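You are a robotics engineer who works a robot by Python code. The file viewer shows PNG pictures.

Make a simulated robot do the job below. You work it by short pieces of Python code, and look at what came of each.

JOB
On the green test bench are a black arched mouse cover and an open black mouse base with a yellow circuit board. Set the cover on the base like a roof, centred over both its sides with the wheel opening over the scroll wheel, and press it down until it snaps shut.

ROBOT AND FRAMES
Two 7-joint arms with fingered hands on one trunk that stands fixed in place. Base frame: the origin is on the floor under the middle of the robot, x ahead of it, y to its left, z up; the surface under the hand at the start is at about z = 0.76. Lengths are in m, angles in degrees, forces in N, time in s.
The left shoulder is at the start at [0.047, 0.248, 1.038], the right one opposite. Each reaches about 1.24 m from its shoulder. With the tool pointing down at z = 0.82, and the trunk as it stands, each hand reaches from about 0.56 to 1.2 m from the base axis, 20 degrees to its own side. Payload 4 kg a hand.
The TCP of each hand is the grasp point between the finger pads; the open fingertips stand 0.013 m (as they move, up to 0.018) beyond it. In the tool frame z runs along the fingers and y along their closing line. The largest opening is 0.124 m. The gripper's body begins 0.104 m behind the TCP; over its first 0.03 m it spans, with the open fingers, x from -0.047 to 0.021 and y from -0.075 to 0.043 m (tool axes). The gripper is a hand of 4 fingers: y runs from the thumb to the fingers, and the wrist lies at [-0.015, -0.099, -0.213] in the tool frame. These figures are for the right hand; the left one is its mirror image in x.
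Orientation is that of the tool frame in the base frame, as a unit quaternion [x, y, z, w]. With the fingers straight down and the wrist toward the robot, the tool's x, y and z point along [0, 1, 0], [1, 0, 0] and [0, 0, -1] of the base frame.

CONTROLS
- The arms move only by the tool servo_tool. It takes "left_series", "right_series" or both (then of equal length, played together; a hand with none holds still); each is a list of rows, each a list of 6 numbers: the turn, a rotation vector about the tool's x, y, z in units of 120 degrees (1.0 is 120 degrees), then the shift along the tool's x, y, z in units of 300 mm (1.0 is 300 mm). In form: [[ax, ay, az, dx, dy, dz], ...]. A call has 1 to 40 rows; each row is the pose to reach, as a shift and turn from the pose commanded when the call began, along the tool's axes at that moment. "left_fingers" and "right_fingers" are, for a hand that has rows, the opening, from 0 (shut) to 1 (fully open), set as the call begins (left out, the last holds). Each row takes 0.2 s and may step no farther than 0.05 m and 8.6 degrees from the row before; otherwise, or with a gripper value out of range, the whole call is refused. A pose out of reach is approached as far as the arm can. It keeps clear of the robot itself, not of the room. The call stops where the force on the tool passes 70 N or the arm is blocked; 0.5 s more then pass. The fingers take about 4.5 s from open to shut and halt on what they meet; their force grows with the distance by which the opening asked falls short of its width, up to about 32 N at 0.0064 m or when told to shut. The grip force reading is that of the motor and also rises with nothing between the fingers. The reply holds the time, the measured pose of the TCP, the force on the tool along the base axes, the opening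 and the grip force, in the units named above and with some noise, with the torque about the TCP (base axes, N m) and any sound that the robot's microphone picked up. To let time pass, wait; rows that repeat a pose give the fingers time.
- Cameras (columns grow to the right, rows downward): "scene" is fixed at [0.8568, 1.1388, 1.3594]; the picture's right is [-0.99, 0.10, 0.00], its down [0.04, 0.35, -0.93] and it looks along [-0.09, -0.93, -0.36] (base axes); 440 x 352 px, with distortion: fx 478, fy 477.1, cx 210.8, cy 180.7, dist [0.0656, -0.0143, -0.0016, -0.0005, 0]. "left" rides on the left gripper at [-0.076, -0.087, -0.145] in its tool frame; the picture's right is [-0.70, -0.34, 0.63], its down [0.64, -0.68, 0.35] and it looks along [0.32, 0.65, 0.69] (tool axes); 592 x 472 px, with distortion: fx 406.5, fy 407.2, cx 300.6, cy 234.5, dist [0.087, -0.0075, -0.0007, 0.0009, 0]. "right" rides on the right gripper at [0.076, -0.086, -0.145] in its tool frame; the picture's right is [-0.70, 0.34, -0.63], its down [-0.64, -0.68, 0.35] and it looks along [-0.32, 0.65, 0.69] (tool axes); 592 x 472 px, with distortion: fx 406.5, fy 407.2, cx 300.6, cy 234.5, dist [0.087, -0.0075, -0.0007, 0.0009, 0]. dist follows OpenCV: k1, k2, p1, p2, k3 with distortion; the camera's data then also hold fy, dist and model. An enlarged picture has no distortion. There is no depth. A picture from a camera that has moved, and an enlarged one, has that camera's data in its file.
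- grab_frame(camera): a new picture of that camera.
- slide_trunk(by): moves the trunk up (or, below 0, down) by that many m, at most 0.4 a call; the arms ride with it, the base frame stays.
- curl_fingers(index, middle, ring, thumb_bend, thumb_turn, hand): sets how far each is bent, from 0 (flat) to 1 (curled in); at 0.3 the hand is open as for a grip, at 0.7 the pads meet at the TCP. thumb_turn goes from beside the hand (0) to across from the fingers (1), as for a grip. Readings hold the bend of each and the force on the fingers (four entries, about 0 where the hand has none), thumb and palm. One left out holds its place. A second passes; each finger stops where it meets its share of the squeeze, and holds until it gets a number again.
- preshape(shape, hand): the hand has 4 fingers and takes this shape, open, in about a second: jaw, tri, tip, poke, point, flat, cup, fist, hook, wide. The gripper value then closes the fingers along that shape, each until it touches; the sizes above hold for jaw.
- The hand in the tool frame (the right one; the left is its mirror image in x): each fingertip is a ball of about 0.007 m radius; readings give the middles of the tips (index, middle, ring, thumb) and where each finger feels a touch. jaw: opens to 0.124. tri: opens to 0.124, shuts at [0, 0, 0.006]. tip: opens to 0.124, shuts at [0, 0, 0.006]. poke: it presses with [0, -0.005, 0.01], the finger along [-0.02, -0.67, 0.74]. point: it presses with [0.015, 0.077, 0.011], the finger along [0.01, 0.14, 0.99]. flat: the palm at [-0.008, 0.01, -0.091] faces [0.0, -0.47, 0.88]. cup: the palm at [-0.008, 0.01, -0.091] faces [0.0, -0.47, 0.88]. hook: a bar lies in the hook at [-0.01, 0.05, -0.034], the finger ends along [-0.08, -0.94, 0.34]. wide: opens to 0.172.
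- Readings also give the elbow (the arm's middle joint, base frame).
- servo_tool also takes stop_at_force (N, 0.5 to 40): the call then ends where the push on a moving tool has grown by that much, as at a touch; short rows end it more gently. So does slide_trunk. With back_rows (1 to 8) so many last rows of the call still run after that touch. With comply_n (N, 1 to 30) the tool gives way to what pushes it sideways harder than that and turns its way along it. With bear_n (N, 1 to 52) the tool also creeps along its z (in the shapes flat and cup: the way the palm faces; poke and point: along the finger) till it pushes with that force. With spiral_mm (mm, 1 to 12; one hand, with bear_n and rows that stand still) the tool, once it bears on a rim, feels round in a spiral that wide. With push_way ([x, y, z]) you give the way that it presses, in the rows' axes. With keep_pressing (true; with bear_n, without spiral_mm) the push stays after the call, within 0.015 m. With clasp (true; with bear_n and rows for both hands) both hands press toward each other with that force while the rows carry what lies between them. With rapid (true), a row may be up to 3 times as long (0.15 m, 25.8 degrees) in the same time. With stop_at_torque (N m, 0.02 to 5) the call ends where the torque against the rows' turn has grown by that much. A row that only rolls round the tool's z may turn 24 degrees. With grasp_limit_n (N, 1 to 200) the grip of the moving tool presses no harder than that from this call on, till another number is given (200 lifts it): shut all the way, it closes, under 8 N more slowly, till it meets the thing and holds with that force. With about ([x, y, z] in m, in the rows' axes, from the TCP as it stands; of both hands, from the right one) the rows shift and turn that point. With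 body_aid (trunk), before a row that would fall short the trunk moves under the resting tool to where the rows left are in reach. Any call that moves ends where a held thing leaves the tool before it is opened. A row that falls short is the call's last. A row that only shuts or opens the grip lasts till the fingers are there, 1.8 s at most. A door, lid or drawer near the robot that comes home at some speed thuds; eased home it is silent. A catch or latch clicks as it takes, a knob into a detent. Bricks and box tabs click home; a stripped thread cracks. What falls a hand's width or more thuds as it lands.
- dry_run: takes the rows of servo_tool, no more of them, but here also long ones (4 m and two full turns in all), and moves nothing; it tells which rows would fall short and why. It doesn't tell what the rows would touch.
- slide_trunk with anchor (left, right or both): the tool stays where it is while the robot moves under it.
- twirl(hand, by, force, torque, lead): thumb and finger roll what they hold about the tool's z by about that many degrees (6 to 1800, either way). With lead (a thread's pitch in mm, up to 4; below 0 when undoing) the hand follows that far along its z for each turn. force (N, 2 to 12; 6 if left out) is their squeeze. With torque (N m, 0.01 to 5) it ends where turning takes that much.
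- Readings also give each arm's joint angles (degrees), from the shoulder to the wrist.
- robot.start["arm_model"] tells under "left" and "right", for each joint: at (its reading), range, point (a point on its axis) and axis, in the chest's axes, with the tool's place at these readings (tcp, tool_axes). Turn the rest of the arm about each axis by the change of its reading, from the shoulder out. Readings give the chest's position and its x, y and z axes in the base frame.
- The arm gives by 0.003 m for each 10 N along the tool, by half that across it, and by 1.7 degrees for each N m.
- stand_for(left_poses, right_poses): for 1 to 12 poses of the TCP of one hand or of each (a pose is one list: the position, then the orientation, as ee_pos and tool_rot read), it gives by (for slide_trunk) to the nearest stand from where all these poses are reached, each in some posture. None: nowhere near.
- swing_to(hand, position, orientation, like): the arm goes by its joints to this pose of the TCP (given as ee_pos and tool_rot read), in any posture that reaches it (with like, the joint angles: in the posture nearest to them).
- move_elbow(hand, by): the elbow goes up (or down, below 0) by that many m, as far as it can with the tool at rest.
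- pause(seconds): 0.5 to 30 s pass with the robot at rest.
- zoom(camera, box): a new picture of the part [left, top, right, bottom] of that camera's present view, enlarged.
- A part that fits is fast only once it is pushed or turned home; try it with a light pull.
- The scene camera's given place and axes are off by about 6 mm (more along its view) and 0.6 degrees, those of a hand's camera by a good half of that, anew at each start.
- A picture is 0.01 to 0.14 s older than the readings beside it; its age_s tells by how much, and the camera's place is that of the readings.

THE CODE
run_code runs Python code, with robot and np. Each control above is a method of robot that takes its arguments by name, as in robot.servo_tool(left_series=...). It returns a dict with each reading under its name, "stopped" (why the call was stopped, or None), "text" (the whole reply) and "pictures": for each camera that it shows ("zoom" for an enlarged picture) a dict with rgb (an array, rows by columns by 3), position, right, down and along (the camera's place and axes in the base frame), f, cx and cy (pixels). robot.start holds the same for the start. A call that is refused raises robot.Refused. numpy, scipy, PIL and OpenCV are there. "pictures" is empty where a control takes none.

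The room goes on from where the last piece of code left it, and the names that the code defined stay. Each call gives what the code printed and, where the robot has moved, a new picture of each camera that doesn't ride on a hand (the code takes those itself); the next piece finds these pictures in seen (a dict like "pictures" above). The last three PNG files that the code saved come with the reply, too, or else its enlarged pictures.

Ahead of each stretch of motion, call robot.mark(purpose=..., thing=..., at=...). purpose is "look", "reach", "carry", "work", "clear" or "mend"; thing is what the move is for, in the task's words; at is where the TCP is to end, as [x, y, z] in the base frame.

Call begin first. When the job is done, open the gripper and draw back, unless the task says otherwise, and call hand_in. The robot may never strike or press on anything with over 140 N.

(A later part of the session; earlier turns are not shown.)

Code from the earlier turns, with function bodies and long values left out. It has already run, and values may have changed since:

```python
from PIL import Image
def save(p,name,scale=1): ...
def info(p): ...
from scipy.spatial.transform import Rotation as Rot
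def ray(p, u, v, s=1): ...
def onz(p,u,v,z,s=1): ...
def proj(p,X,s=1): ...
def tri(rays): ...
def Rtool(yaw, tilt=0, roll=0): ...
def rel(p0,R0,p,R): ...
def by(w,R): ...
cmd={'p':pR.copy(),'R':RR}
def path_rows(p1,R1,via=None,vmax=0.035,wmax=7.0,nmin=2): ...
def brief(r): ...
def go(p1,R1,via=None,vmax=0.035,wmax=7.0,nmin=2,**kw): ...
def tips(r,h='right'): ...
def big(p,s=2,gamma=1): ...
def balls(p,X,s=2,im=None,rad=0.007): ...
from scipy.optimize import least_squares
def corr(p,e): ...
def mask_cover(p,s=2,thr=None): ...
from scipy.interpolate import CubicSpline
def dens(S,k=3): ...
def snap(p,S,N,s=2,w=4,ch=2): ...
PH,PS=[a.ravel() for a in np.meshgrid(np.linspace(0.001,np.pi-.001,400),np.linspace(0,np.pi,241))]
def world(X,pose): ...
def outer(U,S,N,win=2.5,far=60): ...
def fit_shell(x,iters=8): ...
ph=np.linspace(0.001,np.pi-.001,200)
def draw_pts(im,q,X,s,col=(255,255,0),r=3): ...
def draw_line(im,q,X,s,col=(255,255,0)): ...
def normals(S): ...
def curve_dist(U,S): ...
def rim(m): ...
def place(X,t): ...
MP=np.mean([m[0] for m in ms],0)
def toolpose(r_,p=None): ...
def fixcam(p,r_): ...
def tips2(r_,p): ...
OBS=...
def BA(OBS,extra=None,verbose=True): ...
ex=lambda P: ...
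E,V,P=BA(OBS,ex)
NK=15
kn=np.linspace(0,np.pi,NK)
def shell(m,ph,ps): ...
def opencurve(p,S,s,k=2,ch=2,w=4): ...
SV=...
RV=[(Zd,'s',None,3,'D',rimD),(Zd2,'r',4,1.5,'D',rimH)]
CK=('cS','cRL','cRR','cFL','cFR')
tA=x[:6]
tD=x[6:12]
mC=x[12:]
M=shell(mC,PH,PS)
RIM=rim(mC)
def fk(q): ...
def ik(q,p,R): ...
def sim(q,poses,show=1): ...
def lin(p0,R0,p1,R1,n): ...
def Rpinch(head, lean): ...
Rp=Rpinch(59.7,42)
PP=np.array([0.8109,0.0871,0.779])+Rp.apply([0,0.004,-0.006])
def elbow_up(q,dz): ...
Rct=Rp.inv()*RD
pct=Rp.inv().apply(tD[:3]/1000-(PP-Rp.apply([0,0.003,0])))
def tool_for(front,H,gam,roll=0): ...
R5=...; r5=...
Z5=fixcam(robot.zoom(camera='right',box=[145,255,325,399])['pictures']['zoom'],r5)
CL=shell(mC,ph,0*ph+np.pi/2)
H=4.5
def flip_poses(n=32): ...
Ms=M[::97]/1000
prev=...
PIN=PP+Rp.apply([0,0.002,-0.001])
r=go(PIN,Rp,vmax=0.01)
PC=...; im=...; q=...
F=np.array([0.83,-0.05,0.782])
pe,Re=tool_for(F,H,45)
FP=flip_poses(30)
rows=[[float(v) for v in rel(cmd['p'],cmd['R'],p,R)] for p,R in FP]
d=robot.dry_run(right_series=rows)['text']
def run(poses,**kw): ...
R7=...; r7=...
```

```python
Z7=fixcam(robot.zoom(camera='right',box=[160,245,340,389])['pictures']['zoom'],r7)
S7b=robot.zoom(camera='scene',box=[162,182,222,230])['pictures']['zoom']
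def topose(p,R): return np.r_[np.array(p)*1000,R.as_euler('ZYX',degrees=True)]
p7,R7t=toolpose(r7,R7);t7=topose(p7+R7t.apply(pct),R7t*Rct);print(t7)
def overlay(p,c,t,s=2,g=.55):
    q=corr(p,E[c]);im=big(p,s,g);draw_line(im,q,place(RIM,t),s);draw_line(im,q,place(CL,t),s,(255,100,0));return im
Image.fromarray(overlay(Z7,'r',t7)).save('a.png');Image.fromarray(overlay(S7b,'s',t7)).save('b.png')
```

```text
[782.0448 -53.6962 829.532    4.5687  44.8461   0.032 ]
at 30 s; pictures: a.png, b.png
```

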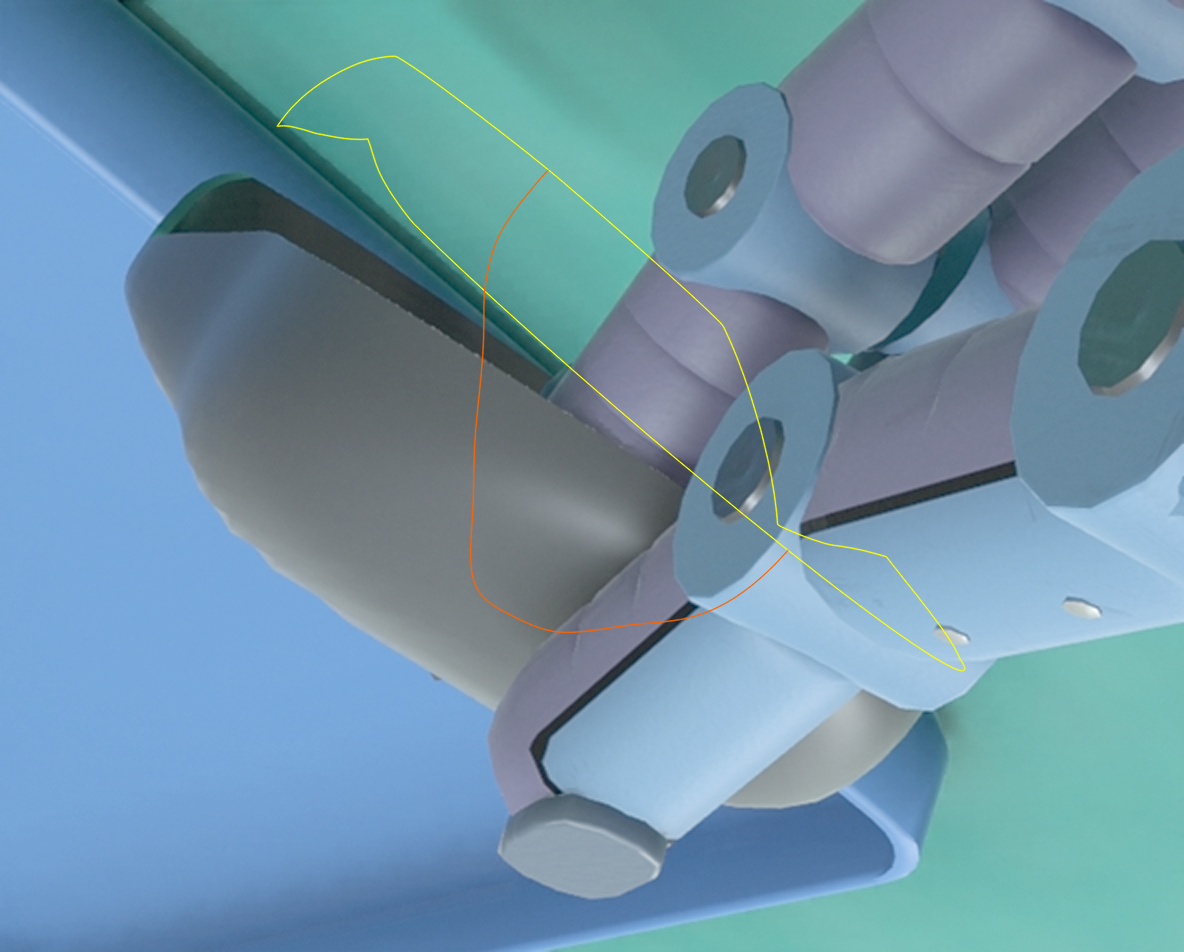

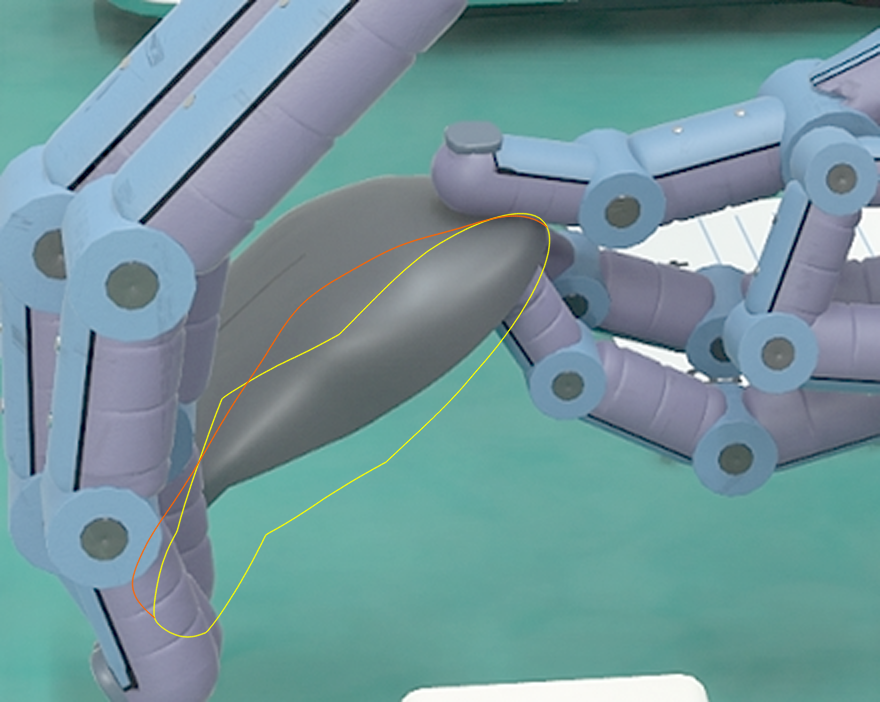

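```python
RA=Rot.from_euler('ZYX',tA[3:],degrees=True)
FEAT={k:RA.inv().apply(P[k]-tA[:3]/1000)*1000 for k in CK}
def fitpose(t,sil=(),rims=(),pts=(),extra=None,iters=6,verbose=True):
    t=np.array(t,float);t0=t.copy()
    for it in range(iters):
        W=place(M,t);cs=[]
        for p,c,s,S,N,g in sil:
            q=corr(p,E[c]);cs.append((q,s,outer(proj(q,W,s),S,N,far=300),S,N,g))
        rq=[corr(p,E[c]) for p,c,s,S in rims];pq=[corr(p,E[c]) for p,c,s,X,uv in pts]
        def f(t):
            res=[]
            for q,s,i,S,N,g in cs:
                X=place(M[i],t);d=(X-q['position'])@q['along']
                res+=list(((proj(q,X,s)-S)*N).sum(1)*d/(s*q['f'])*1000/np.where(g>0,.3,.6))
            for q,(p,c,s,S) in zip(rq,rims):
                X=place(RIM,t);d=(X.mean(0)-q['position'])@q['along']
                res+=list(curve_dist(proj(q,X,s),np.array(S,float))*d/(s*q['f'])*1000/.3)
            for q,(p,c,s,X,uv) in zip(pq,pts):
                X=place(FEAT[X] if isinstance(X,str) else X,t);d=(X-q['position'])@q['along']
                res+=list((proj(q,X,s)[0]-uv)*d/(s*q['f'])*1000/(.1 if c=='r' else .2))
            if extra: res+=list(extra(t))
            return np.r_[res,(t-t0)/30]
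        sol=least_squares(f,t,loss='soft_l1');t=sol.x
    if verbose: print('pose',t,'cost',round(sol.cost,1),len(sol.fun),'sd',np.sqrt(np.diag(np.linalg.inv(sol.jac.T@sol.jac))))
    return t
def SL(p,c,s,S,ch=2,k=2): return (p,c,s)+opencurve(p,S,s,k=k,ch=ch)
t7=fitpose(t7+[4,0,6,0,-12,0],sil=[SL(Z7,'r',2,[(490,705),(420,668),(340,612),(275,568),(225,520),(190,462),(178,408),(150,358),(127,300),(135,258)]),
SL(Z7,'r',2,[(915,722),(880,765),(830,798),(780,808),(735,806)]),
SL(S7b,'s',2,[(240,252),(290,209),(340,188),(390,176),(428,176)],ch=1),SL(S7b,'s',2,[(490,335),(440,378),(360,427),(290,461),(230,488),(212,503)],ch=1)],
rims=[(Z7,'r',2,[(157,233),(210,231),(272,232),(350,277),(450,338),(550,400),(670,478)])],pts=[(S7b,'s',2,'cS',(305,254))])
Image.fromarray(overlay(Z7,'r',t7)).save('a.png');Image.fromarray(overlay(S7b,'s',t7)).save('b.png')
W=place(M,t7);print('lowest',W[W[:,2].argmin()],'rear',place(RIM[0],t7),'tips',tips2(r7,R7))
```

```text
pose [786.2919 -55.0026 834.8829   0.6298  35.1835  -4.9672] cost 18.5 67 sd [0.1717 0.1694 0.1003 0.6173 0.1812 0.3652]
lowest [ 0.8414 -0.0528  0.7968] rear [ 0.7548 -0.0554  0.8558] tips [[ 0.7659 -0.0641  0.8519]
 [ 0.7638 -0.0466  0.8506]
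 [ 0.6794 -0.0374  0.8694]
 [ 0.7674 -0.0548  0.8669]]
at 30 s; pictures: a.png, b.png
```

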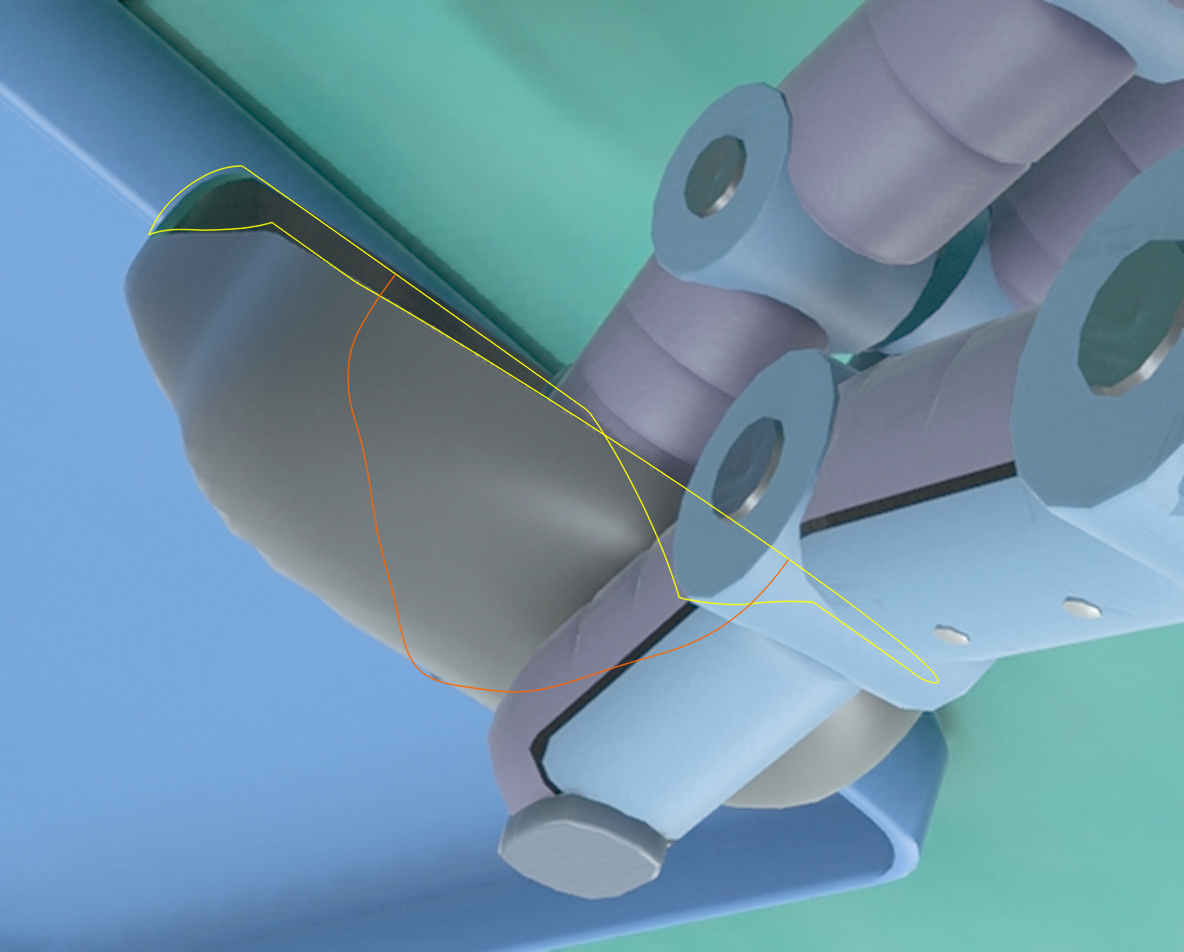

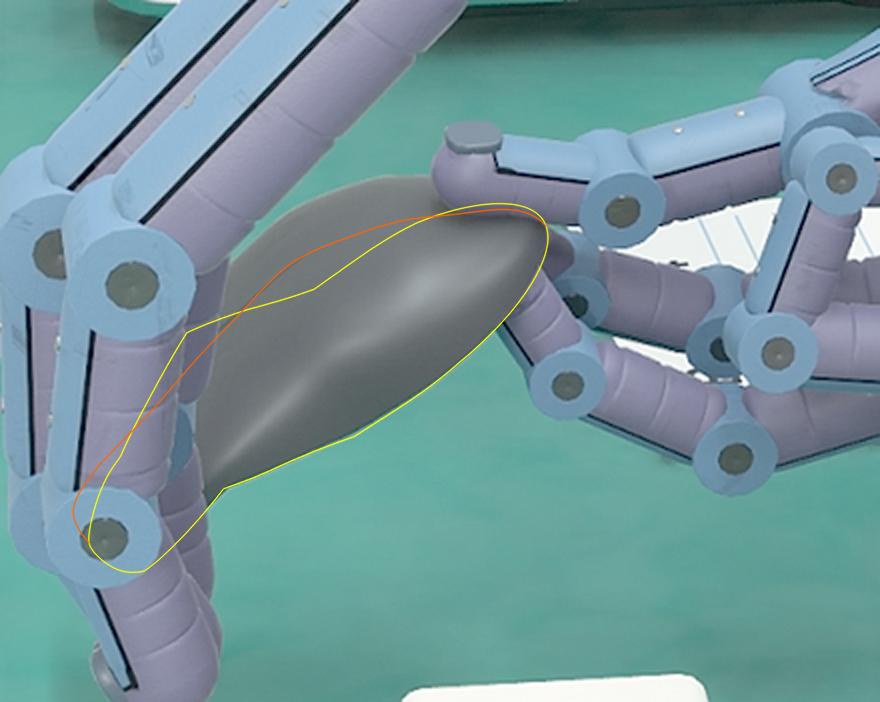

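```python
h=np.array([np.cos(np.radians(3)),np.sin(np.radians(3)),0])
PD=cmd['p']+[-0.016,0,-0.036];Rd=cmd['R']
nose=np.array([0.8254,-0.0528,0.760])
tip0=PD+Rd.apply([0,0.006,0.0054]);print(tip0-nose)
def release_poses(a0,a1,y0,y1,z0,z1,n):
    out=[]
    for u in np.arange(1,n+1)/n:
        R=Rd*Rot.from_euler('x',-(a0+(a1-a0)*u),degrees=True);z=z0+(z1-z0)*u
        back=np.sqrt(0.0945**2-z*z)-np.sqrt(0.0945**2-(tip0[2]-0.76)**2)
        tip=np.r_[tip0[:2],0.76+z]-back*h
        out.append((tip-R.apply([0,y0+(y1-y0)*u,0.005]),R))
    return out
A=release_poses(0,28,0.006,0.038,tip0[2]-0.76,0.033,11)
B=release_poses(28,52,0.038,0.069,0.033,0.013,11)
for k,(b,z) in enumerate(((0.005,0),(0.011,0),(0.018,0.001),(0.025,0.004),(0.030,0.008))): B.append((B[10][0]-b*h+[0,0,z],B[10][1]))
d=robot.dry_run(right_series=[rel(cmd['p'],cmd['R'],p,R) for p,R in [(PD,Rd)]+A+B])['text'];print(d)
if d.startswith('every row'):
    robot.mark(purpose='mend',thing='mouse cover',at=[float(v) for v in PD])
    r=go(PD,Rd,vmax=0.01)
    if not r['stopped']:
        robot.mark(purpose='mend',thing='mouse cover',at=[float(v) for v in B[-1][0]])
        r8=run(A,right_fingers=0.5)
        R8=fixcam(robot.grab_frame(camera='right')['pictures']['right'],r8);Image.fromarray(big(R8,1.5,.7)).save('a.png')
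        S8=robot.zoom(camera='scene',box=[165,185,255,257])['pictures']['zoom'];Image.fromarray(big(S8,2,.7)).save('b.png')
```

```text
[-0.0757 -0.0023  0.0535]
every row is in reach
right fingertips at the last pose, as now bent (base frame): [[0.758, -0.063, 0.816], [0.755, -0.045, 0.815], [0.719, -0.033, 0.894], [0.771, -0.053, 0.823]]
stopped: None
clock: 31.6
right_ee_pos: [0.7444, -0.0548, 0.8206]
right_tool_rot: [0.539, -0.501, 0.459, -0.497]
right_wrist_force: [-0.5, -0.1, 0.2]
right_ft_torque: [0.01, 0.01, -0.02]
right_grip_width: 0.0009
right_grasp_force: 7.8
right_shape: tri
right_bend: [0.7, 0.7, 1.0, 0.68, 1.0]
right_finger forces: [4.6, 3.8, 0.0, 0.0, 8.9, 0.0]
right_fingertips: [[0.0091, 0.0049, 0.0057], [-0.0085, 0.0063, 0.0051], [-0.0241, -0.0058, -0.0786], [-0.0002, -0.0102, 0.0067]]
right_touch: [[0.0098, 0.0021, 0.0016], [-0.0104, 0.0025, 0.0014], -, [0.0007, -0.0024, -0.0017]]
right_joint angles: [113.5, 32.6, -116.9, 124.5, 36.4, -71.8, -75.5]
right_elbow: [0.4952, -0.5006, 1.1274]
right joints allow a turn about the tool's z of: [160.0, -100.0]
trunk travel left (down, up): [-0.204, 0.274]
chest position: [0.0135, 0.0013, 1.0421]
chest axes: [[0.9826, -0.0002, -0.186], [0.0, 1.0, -0.0011], [0.186, 0.0011, 0.9826]]
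stopped: None
clock: 34.9
right_ee_pos: [0.7563, -0.0553, 0.8273]
right_tool_rot: [0.643, -0.598, 0.323, -0.353]
right_wrist_force: [-0.5, 0.4, 0.2]
right_ft_torque: [0.02, -0.02, 0.01]
right_grip_width: 0.0626
right_grasp_force: 0.0
right_shape: tri
right_bend: [0.5, 0.5, 0.95, 0.5, 1.0]
right_finger forces: [0.1, 0.0, 0.0, 0.0, 0.0, 0.0]
right_fingertips: [[0.009, 0.0379, 0.0046], [-0.0081, 0.0393, 0.005], [-0.024, -0.0111, -0.0669], [0.0004, -0.0385, 0.0067]]
right_joint angles: [118.5, 31.9, -112.0, 113.8, 78.5, -67.8, -99.8]
right_elbow: [0.4908, -0.4946, 1.1669]
right joints allow a turn about the tool's z of: [230.0, -130.0]
trunk travel left (down, up): [-0.204, 0.274]
chest position: [0.0135, 0.0013, 1.0414]
chest axes: [[0.9824, -0.0002, -0.1866], [0.0, 1.0, -0.0012], [0.1866, 0.0011, 0.9824]]
at 35 s; pictures: scene, a.png, b.png
```

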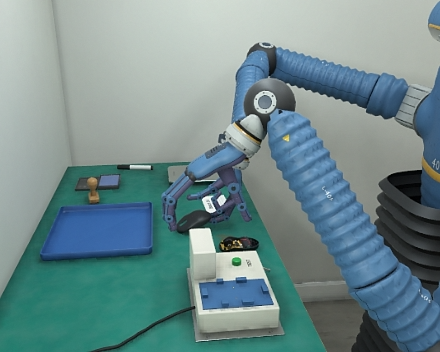

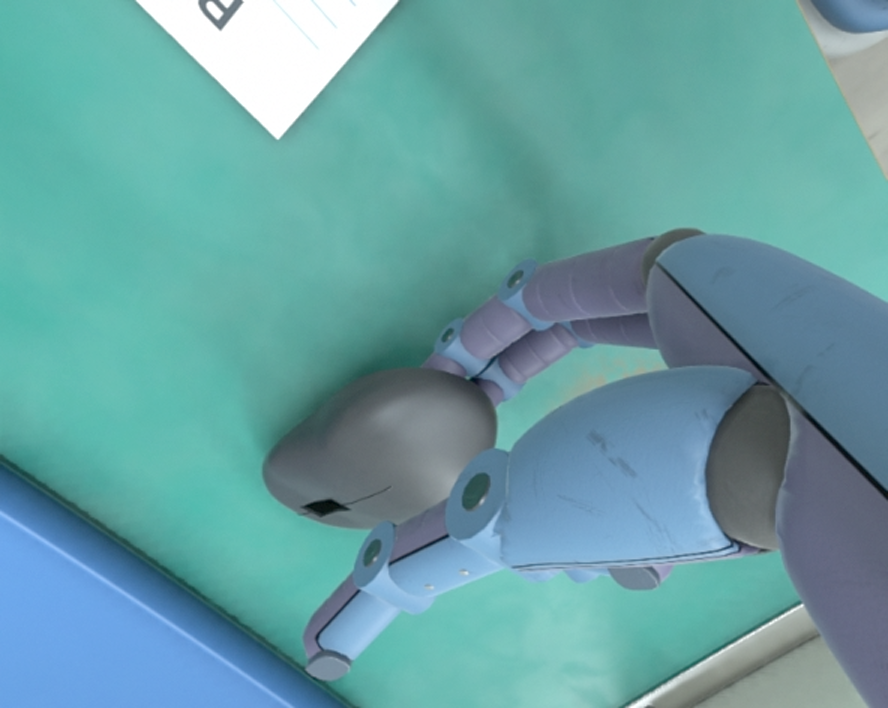

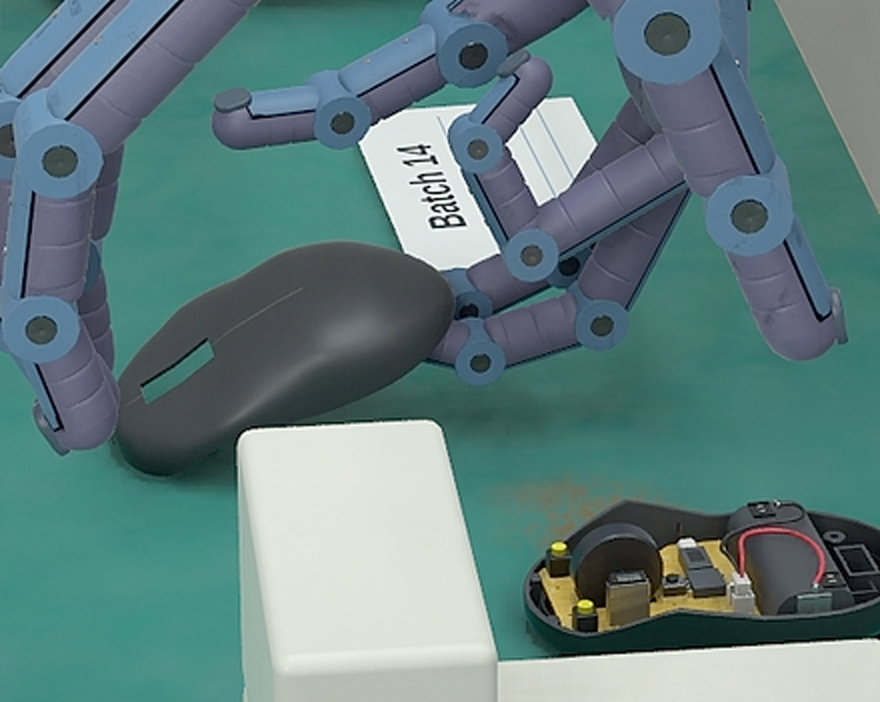

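```python
Z8=fixcam(robot.zoom(camera='right',box=[160,228,340,372])['pictures']['zoom'],r8)
S8b=robot.zoom(camera='scene',box=[168,190,228,238])['pictures']['zoom']
r9=run(B,right_fingers=1.0)
R9=fixcam(robot.grab_frame(camera='right')['pictures']['right'],r9);Image.fromarray(big(R9,1.5,.7)).save('a.png')
S9=robot.zoom(camera='scene',box=[165,185,255,257])['pictures']['zoom'];Image.fromarray(big(S9,2,.7)).save('b.png')
print(tips(r9))
```

```text
stopped: None
clock: 38.6
right_ee_pos: [0.7596, -0.0548, 0.8231]
right_tool_rot: [0.703, -0.651, 0.193, -0.21]
right_wrist_force: [0.2, 0.0, -0.4]
right_ft_torque: [-0.02, 0.01, -0.01]
right_grip_width: 0.1168
right_grasp_force: 0.0
right_shape: tri
right_bend: [0.3, 0.3, 0.95, 0.23, 0.98]
right_finger forces: [0.0, 0.0, 0.1, 0.1, 0.0, 0.0]
right_fingertips: [[0.0096, 0.0686, 0.0051], [-0.0087, 0.0694, 0.0043], [-0.024, -0.0111, -0.0669], [-0.0008, -0.0701, 0.0014]]
right_joint angles: [116.1, 28.6, -107.9, 99.6, 105.4, -79.4, -117.6]
right_elbow: [0.5055, -0.4655, 1.155]
right joints allow a turn about the tool's z of: [230.0, -90.0]
trunk travel left (down, up): [-0.204, 0.274]
chest position: [0.0153, 0.0005, 1.0426]
chest axes: [[0.9826, -0.0002, -0.1857], [0.0, 1.0, -0.0013], [0.1857, 0.0013, 0.9826]]
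[[ 0.7059 -0.0685  0.7813]
 [ 0.7033 -0.0504  0.7816]
 [ 0.7305 -0.0331  0.8852]
 [ 0.8188 -0.0495  0.8603]]
at 39 s; pictures: scene, a.png, b.png
```

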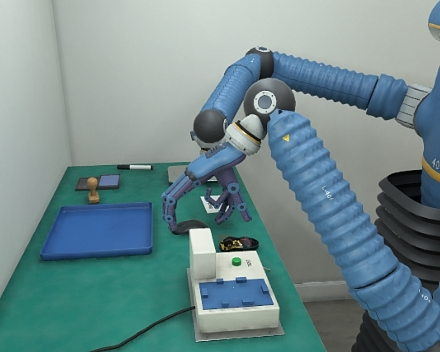

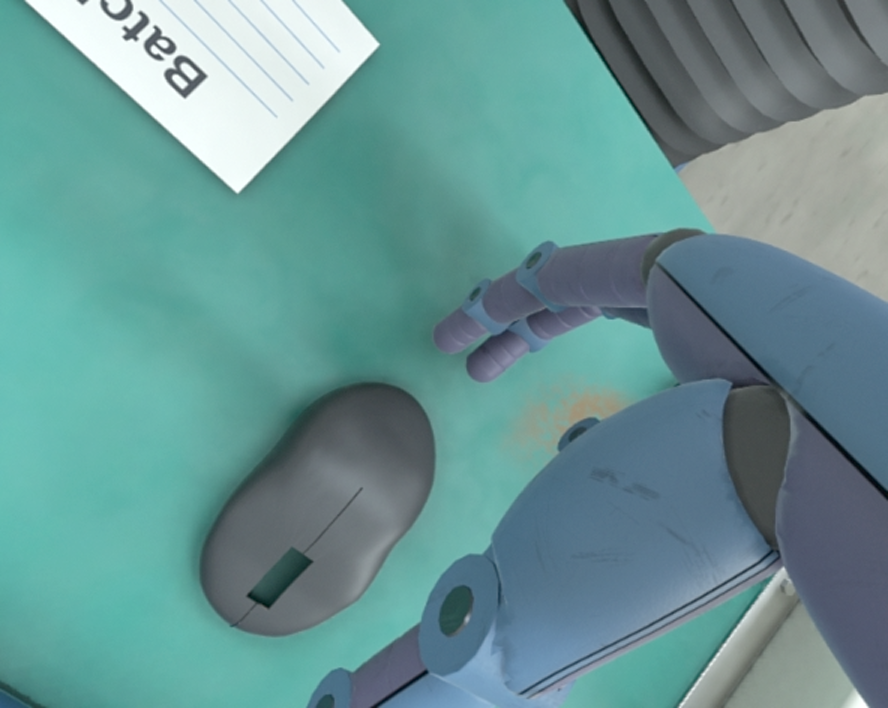

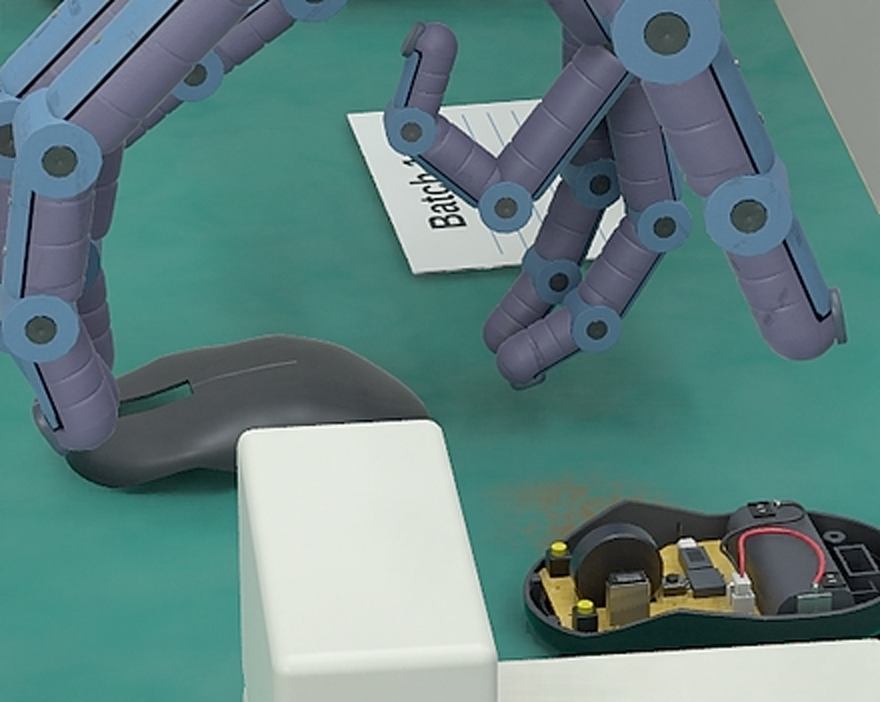

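```python
Z9=fixcam(robot.zoom(camera='right',box=[95,245,330,433])['pictures']['zoom'],r9)
Z9b=fixcam(robot.zoom(camera='right',box=[135,318,267,424])['pictures']['zoom'],r9)
S9b=robot.zoom(camera='scene',box=[162,202,222,250])['pictures']['zoom']
Image.fromarray(big(Z9,2,.7)).save('a.png');Image.fromarray(big(Z9b,2,.7)).save('b.png');Image.fromarray(big(S9b,3,.6)).save('c.png')
```

```text
at 42 s; pictures: a.png, b.png, c.png
```

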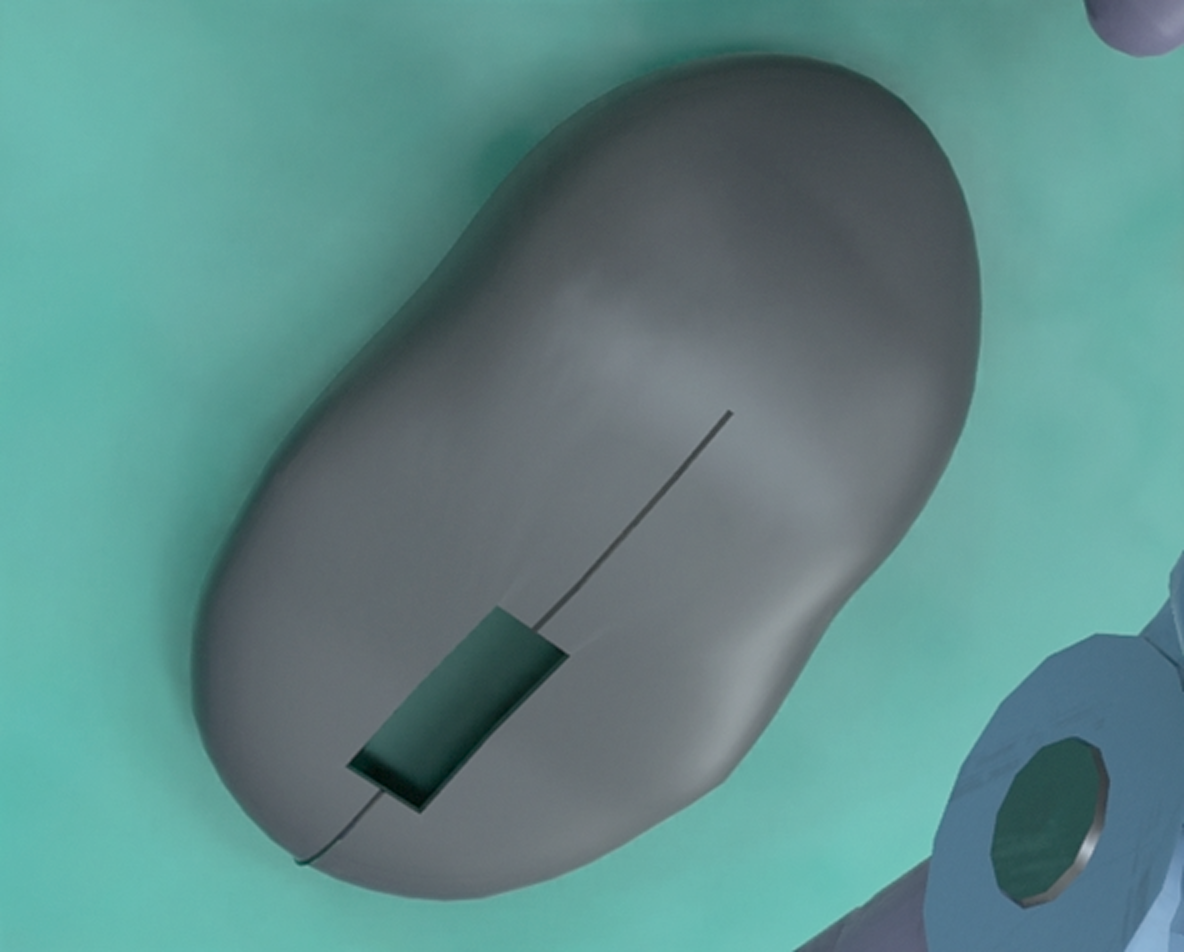

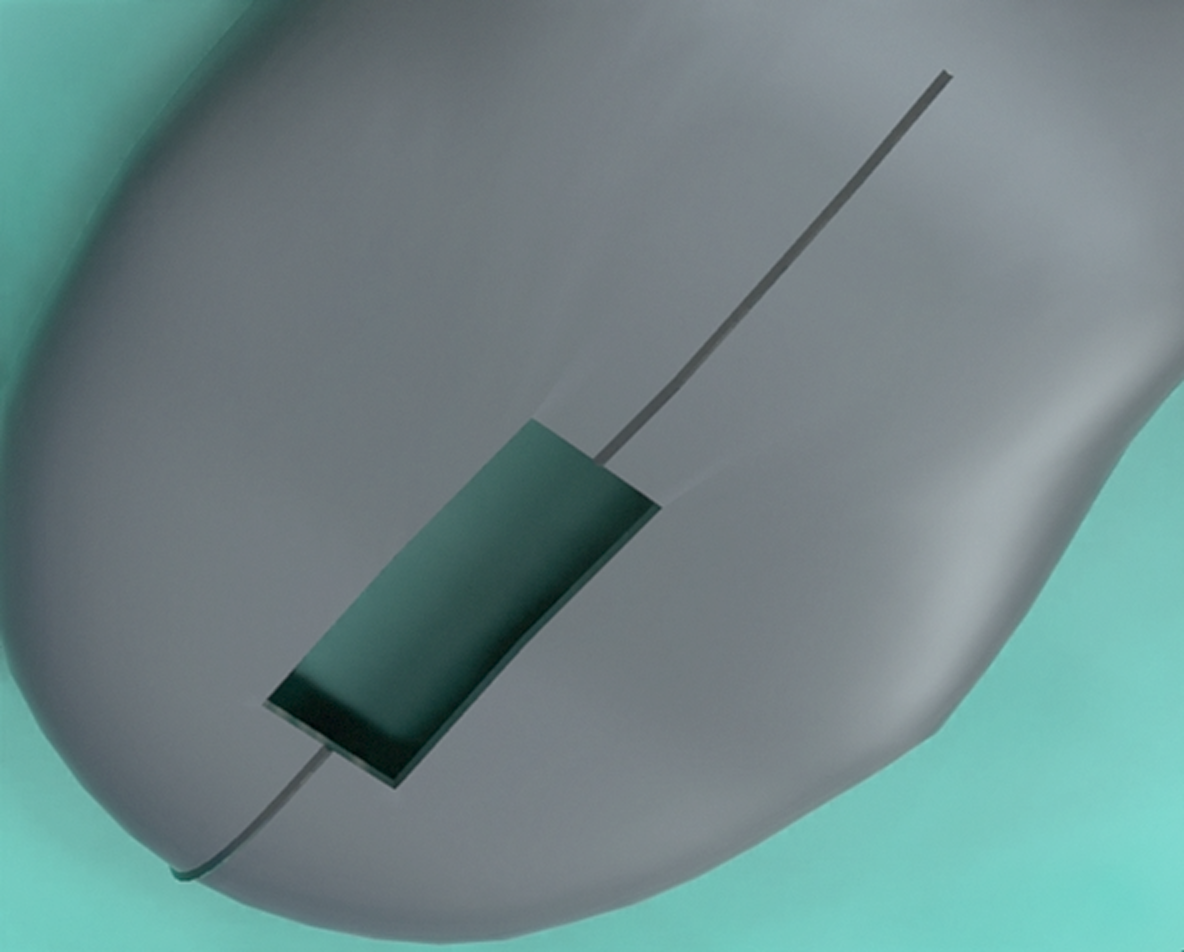

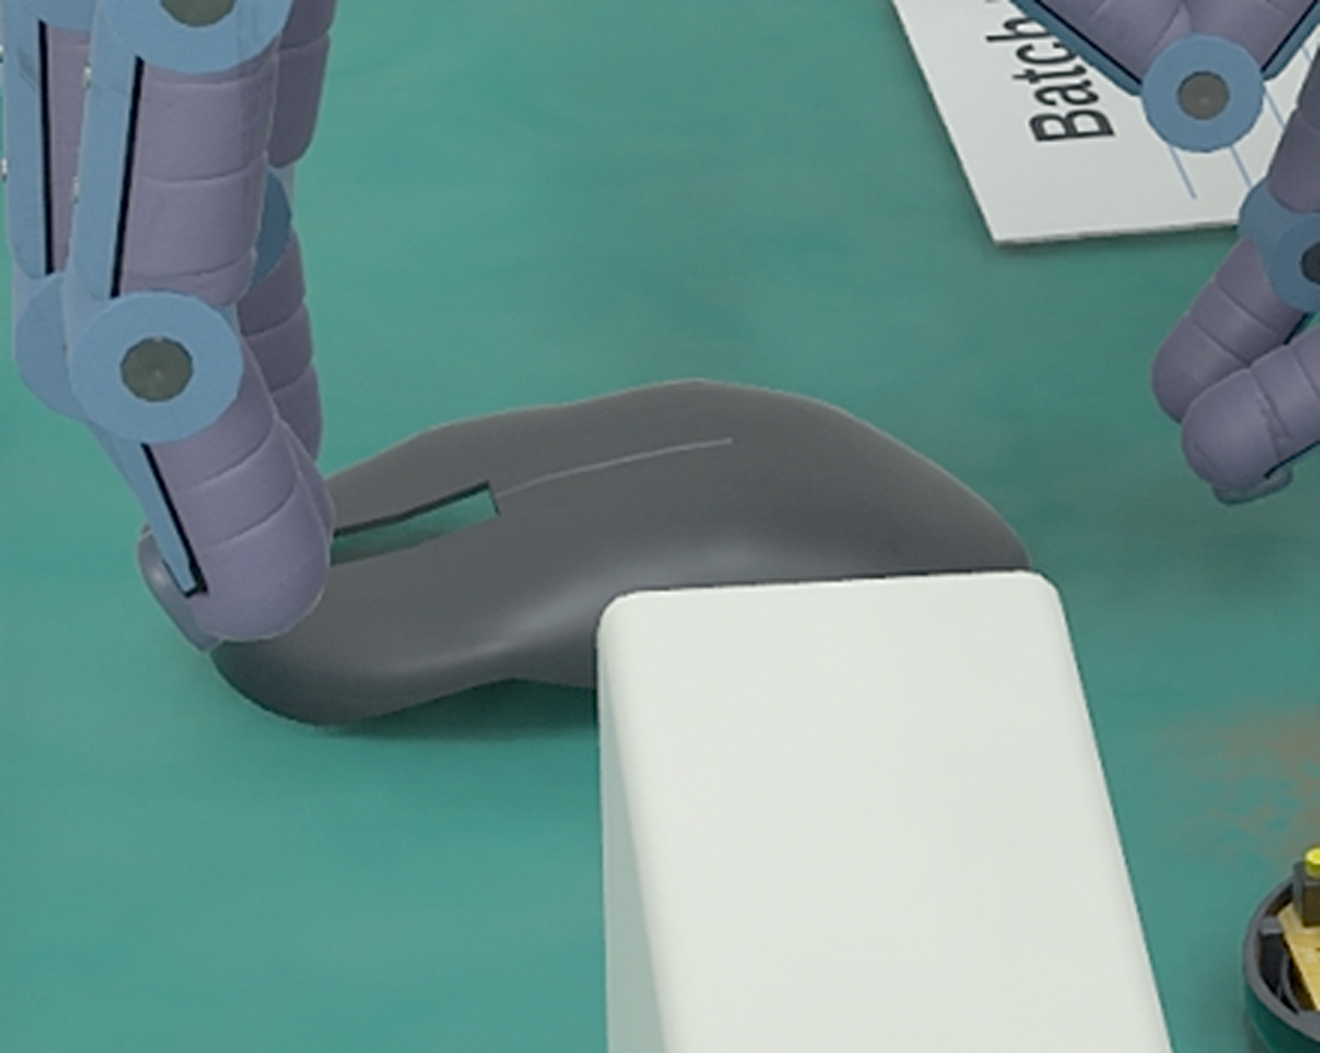

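```python
o9={'S':(948,74),'RR':(533,418),'RL':(662,508),'FR':(262,705),'FL':(395,790)}
for k,uv in o9.items(): OBS.append((Z9b,'r',9,2,uv,'d'+k,.0001))
for k,uv in {'S':(731,441),'RR':(490,481),'RL':(501,514)}.items(): OBS.append((S9b,'s',None,3,uv,'d'+k,.0003))
OBS+=[(S9b,'s',None,3,(308,538),'dFR',.01),(S9b,'s',None,3,(316,570),'dFL',.01)]
OBS+=[(R9,'r',9,1.5,(238,192),'card2',.0004),(S9b,'s',None,3,(996,240),'card2',.0004),(R8,'r',8,1.5,(279,138),'card2',.0004)]
ks=list(o9)
def ex(P):
    return [(P['bYL'][2]-P['bYR'][2])/.0001,(P['pin1'][2]-P['pin2'][2])/.0001,(P['card1'][2]-P['card2'][2])/.0002]+[(np.linalg.norm(P['c'+a]-P['c'+b])-np.linalg.norm(P['d'+a]-P['d'+b]))/.00005 for i,a in enumerate(ks) for b in ks[:i]]+[((P['c'+a]-P['cS'])[2]-(P['d'+a]-P['dS'])[2])/.00007 for a in ks[1:]]
E,V,P=BA(OBS,ex);print(V)
d=(P['dFL']+P['dFR'])/2-P['dS'];print('yaw',np.degrees(np.arctan2(d[1],d[0])))
```

```text
cost 23.231433101881063 n 88
{'s': array([ 0.002 ,  0.0101,  0.0116, -0.0002,  0.0007,  0.0049]), 'r': array([ 0.0002,  0.0053,  0.0019,  0.0023, -0.0033, -0.0009])} [0.0012 0.001  0.0011 0.0013 0.0014 0.0016 0.0014 0.002  0.0015 0.0005
 0.0004 0.0005]
bChip [0.6706 0.0528 0.7714] [0.0003 0.0004 0.0005]
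bDPI [0.6786 0.0638 0.7719] [0.0003 0.0004 0.0005]
bEnc [0.6927 0.0791 0.7804] [0.0003 0.0004 0.0005]
bPkL [0.6821 0.0957 0.7789] [0.0003 0.0005 0.0005]
bSold [0.645  0.0863 0.7785] [0.0003 0.0005 0.0005]
bW1 [0.6397 0.0829 0.7781] [0.0003 0.0005 0.0005]
bW2 [0.6398 0.0804 0.7781] [0.0003 0.0005 0.0005]
bYL [0.7043 0.0818 0.7755] [0.0003 0.0004 0.0004]
bYR [0.7068 0.0501 0.7755] [0.0003 0.0004 0.0004]
blue [0.6536 0.2927 0.8121] [0.0004 0.0008 0.0005]
btn [0.6989 0.2235 0.8208] [0.0004 0.0007 0.0004]
cFL [ 1.1214 -0.0658  0.7783] [0.0005 0.0003 0.0004]
cFR [ 1.1214 -0.0756  0.7782] [0.0005 0.0003 0.0004]
cRL [ 1.0984 -0.0659  0.7836] [0.0004 0.0003 0.0004]
cRR [ 1.0984 -0.0757  0.7835] [0.0004 0.0003 0.0004]
cS [ 1.0681 -0.0707  0.7882] [0.0004 0.0003 0.0004]
card1 [ 0.7319 -0.2804  0.7629] [0.0005 0.0008 0.0007]
card2 [ 0.7232 -0.1544  0.7629] [0.0004 0.0004 0.0007]
dFL [ 0.8201 -0.0437  0.7737] [0.0003 0.0004 0.0005]
dFR [ 0.821  -0.0535  0.7736] [0.0003 0.0003 0.0005]
dRL [ 0.7972 -0.0457  0.779 ] [0.0003 0.0003 0.0004]
dRR [ 0.7981 -0.0554  0.7789] [0.0003 0.0003 0.0004]
dS [ 0.7675 -0.053   0.7836] [0.0002 0.0003 0.0004]
ink [ 0.9997 -0.3877  0.7785] [0.0011 0.0015 0.0013]
pin1 [0.7212 0.32   0.8137] [0.0004 0.0008 0.0005]
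pin2 [0.7213 0.3562 0.8137] [0.0005 0.0009 0.0005]
plate [0.805  0.1505 0.7634] [0.0004 0.0005 0.0005]
{0: array([ 0.0003,  0.0006,  0.0002, -0.    ,  0.    , -0.    ]), 1: array([-0.0005, -0.    , -0.0004,  0.0001,  0.0002, -0.    ]), 2: array([ 0.0001, -0.    , -0.    , -0.    , -0.0002,  0.0001]), 4: array([ 0.0001, -0.0001,  0.0005,  0.    , -0.0001, -0.0001]), 8: array([-0.0002,  0.0001, -0.    ,  0.    ,  0.0001,  0.0001]), 9: array([ 0.0003,  0.0001,  0.    ,  0.0001, -0.0002,  0.    ]), None: array([0., 0., 0., 0., 0., 0.])}
yaw 4.76829795535963
at 42 s; pictures: none, as the robot has not moved
```

```python
NN=13
def shell(m,ph,ps):
    xc,a=m[0],m[1];x=xc-a*np.cos(ph);o=2+2*NK
    w=np.sin(ph)*CubicSpline(kn,m[2:2+NK])(ph)
    x1,x2,x3=m[o:o+3];ez=m[o+3:o+11]
    e=np.interp(x,[xc-a,(xc-a+x1)/2,x1,(x1+x2)/2,x2,(x2+x3)/2,x3,xc+a],ez)
    e0=np.interp(x,[xc-a,xc+a],[ez[0],ez[-1]])
    t=e0+np.sin(ph)*CubicSpline(kn,m[2+NK:2+2*NK])(ph)
    n=np.clip(np.interp(ph,np.linspace(0,np.pi,len(m)-o-11),m[o+11:]),1.5,8)
    c=np.cos(ps);s=np.abs(np.sin(ps));r=(np.abs(c)**n+s**n)**(-1/n)
    return np.stack([x,w*r*c,e+(t-e)*r*s],-1)
m0=np.r_[mC[:-5],np.interp(np.linspace(0,1,NN),np.linspace(0,1,5),mC[-5:])]
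S,N=dens(np.array([(191,670),(203,585),(240,505),(300,418),(370,342),(430,275),(480,205),(540,142),(610,90),(690,60),(770,54),(850,70),(915,115),(962,190),(981,290),(974,385),(945,475),(895,548),(840,612),(800,675),(760,735),(724,781),(660,822),(580,865),(490,895),(410,897),(335,878),(270,835),(220,770),(198,720)],float),2)
S,g=snap(Z9,S,N,2,5,1)
SV2=SV+[(Z9,'r',9,2,'N',S,N,g),(S9b,'s',None,3,'N')+opencurve(S9b,[(335,472),(425,431),(510,410),(570,402),(640,386),(700,379),(770,388),(850,410),(930,460),(1000,515),(1026,555)],3,ch=1),
(S9b,'s',None,3,'N')+opencurve(S9b,[(590,686),(550,683),(510,680),(440,697),(380,715),(320,724),(260,704),(218,665)],3,ch=1),
(Z5,'r',None,2,'D')+opencurve(Z5,[(520,748),(430,692),(330,622),(250,552),(185,470),(158,410),(165,350),(170,310),(168,240),(185,200)],2,ch=1,w=2)]
def yawof(pre):
    d=(P[pre+'FL']+P[pre+'FR'])/2-P[pre+'S'];return np.degrees(np.arctan2(d[1],d[0]))
tA0=np.array([P['cS'][0]*1000,P['cS'][1]*1000,765,yawof('c'),0,0]);tN0=np.r_[tA0[:3]+(P['dS']-P['cS'])*1000,yawof('d'),0,0]
x=np.r_[tA0,tD,tN0,m0]
for it in range(6):
    M=shell(x[18:],PH,PS);TT={'A':x[:6],'D':x[6:12],'N':x[12:18]};cs=[]
    for p,c,v,s,k,S,N,g in SV2:
        q=corr(p,E[c]+V[v]);cs.append((q,s,k,outer(proj(q,place(M,TT[k]),s),S,N),S,N,g))
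    top=[np.linalg.norm(place(M,TT['A'])[:,:2]-P[k][:2],axis=1).argmin() for k in CK]
    rq=[corr(p,E[c]+V[v]) for p,c,v,s,k,S in RV]
    def f(x):
        m=x[18:];TT={'A':x[:6],'D':x[6:12],'N':x[12:18]};res=[]
        for q,s,k,i,S,N,g in cs:
            X=place(shell(m,PH[i],PS[i]),TT[k]);d=(X-q['position'])@q['along']
            res+=list(((proj(q,X,s)-S)*N).sum(1)*d/(s*q['f'])*1000/np.where(g>0,.2,.5))
        RIM=rim(m)
        for q,(p,c,v,s,k,S) in zip(rq,RV):
            X=place(RIM,TT[k]);d=(X.mean(0)-q['position'])@q['along']
            res+=list(curve_dist(proj(q,X,s),S)*d/(s*q['f'])*1000/.25)
        res+=list((proj(rq[0],place(RIM[199],TT['D']),3)[0]-(466,808))/3)
        X=place(shell(m,PH[top],PS[top]),TT['A']);res+=[(X[j,2]-P[k][2])*1000/.2 for j,k in enumerate(CK)]
        res+=list(np.diff(m[2:2+NK],2)/3)+list(np.diff(m[2+NK:2+2*NK],2)/3)+list((m-m0)/10)+list((x[:6]-tA0)/[.01,.05,.01,.1,.01,.1])+list((x[12:18]-tN0)/[.05,.05,.05,.1,.01,.1])+list(np.diff(m[-NN:])/.7)
        return np.array(res)
    sol=least_squares(f,x,loss='soft_l1',max_nfev=10,x_scale=1.0);x=sol.x
print(sol.cost,len(sol.fun));tA=x[:6];tD=x[6:12];tN=x[12:18];mC=x[18:];print(tA,tD,tN,mC)
M=shell(mC,PH,PS);RIM=rim(mC);CL=shell(mC,ph,0*ph+np.pi/2);print('low',[place(M,t)[:,2].min() for t in (tA,tD,tN)])
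RA=Rot.from_euler('ZYX',tN[3:],degrees=True);FEAT={k:RA.inv().apply(P['d'+k[1:]]-tN[:3]/1000)*1000 for k in CK};print(FEAT)
ps=np.linspace(0,np.pi/2,400)
for xx in range(-20,41,4):
    C=shell(mC,0*ps+np.arccos((mC[0]-xx)/mC[1]),ps)
    print(xx,'edge',C[0,1:].round(1),'half widths at z=6,8,10,12,14,16',np.interp([6,8,10,12,14,16],C[:,2],C[:,1]).round(1))
Image.fromarray(overlay(Z9,'r',tN)).save('a.png');Image.fromarray(overlay(S9b,'s',tN)).save('b.png')
```

```text
152.03836785701913 640
[1068.0977  -70.7054  765.0009    0.1561   -0.0019   -0.1921] [827.3716 115.5631 783.71    59.7435   8.0073 179.6104] [767.3787 -53.0505 760.4086   4.6689   0.0019   0.028 ] [14.523  52.4602 35.2171 34.9425 35.0617 35.0326 34.558  33.0793 30.5361
 29.8121 32.0072 33.646  34.8658 36.9938 38.0168 33.3661 27.4821 25.8011
 23.2061 21.0187 21.1826 23.5804 24.1134 24.3127 22.1109 19.8533 18.5856
 18.3954 19.9734 23.9304 30.3275 36.9701  8.3302 33.5199 56.4418 -0.7019
  1.1842  1.8049  5.9277  9.4436  4.9879  0.5836  0.5772  3.2738  3.23
  3.299   3.279   3.4508  3.905   3.5817  3.8257  3.4796  3.6764  3.2981
  2.4483  2.2802]
low [np.float64(0.7642961402171836), np.float64(0.7595569444178124), np.float64(0.7597079096022652)]
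{'cS': array([ 0.0852,  0.0112, 23.232 ]), 'cRL': array([30.3427,  4.9252, 18.6163]), 'cRR': array([30.3862, -4.8653, 18.5135]), 'cFL': array([53.3553,  5.0147, 13.3055]), 'cFR': array([53.419 , -4.8169, 13.237 ])}
-20 edge [26.1  0.8] half widths at z=6,8,10,12,14,16 [25.9 25.6 24.8 23.5 21.1 15.7]
-16 edge [27.9  1.1] half widths at z=6,8,10,12,14,16 [27.8 27.6 27.1 26.3 24.8 22.2]
-12 edge [29.1  1.3] half widths at z=6,8,10,12,14,16 [29.1 28.9 28.6 27.9 26.8 25. ]
-8 edge [29.8  1.4] half widths at z=6,8,10,12,14,16 [29.8 29.7 29.4 28.9 28.1 26.8]
-4 edge [30.   1.5] half widths at z=6,8,10,12,14,16 [30.  29.9 29.7 29.4 28.8 27.8]
0 edge [29.9  1.6] half widths at z=6,8,10,12,14,16 [29.9 29.8 29.7 29.4 29.  28.2]
4 edge [29.7  1.7] half widths at z=6,8,10,12,14,16 [29.7 29.6 29.5 29.3 28.8 28. ]
8 edge [29.6  1.8] half widths at z=6,8,10,12,14,16 [29.6 29.5 29.4 29.1 28.6 27.7]
12 edge [29.6  3. ] half widths at z=6,8,10,12,14,16 [29.6 29.6 29.5 29.2 28.6 27.6]
16 edge [30.   4.3] half widths at z=6,8,10,12,14,16 [30.  29.9 29.8 29.5 28.9 27.8]
20 edge [30.5  5.6] half widths at z=6,8,10,12,14,16 [30.5 30.5 30.4 30.2 29.5 28.3]
24 edge [31.   6.8] half widths at z=6,8,10,12,14,16 [31.  31.  31.  30.8 30.1 28.6]
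28 edge [31.3  7.9] half widths at z=6,8,10,12,14,16 [31.3 31.3 31.3 31.1 30.4 28.5]
32 edge [31.1  9. ] half widths at z=6,8,10,12,14,16 [31.1 31.1 31.1 31.  30.2 27.5]
36 edge [30.6  8.5] half widths at z=6,8,10,12,14,16 [30.6 30.6 30.6 30.2 28.9 24.1]
40 edge [29.7  6.9] half widths at z=6,8,10,12,14,16 [29.7 29.7 29.5 28.6 26.  16.3]
at 42 s; pictures: a.png, b.png
```

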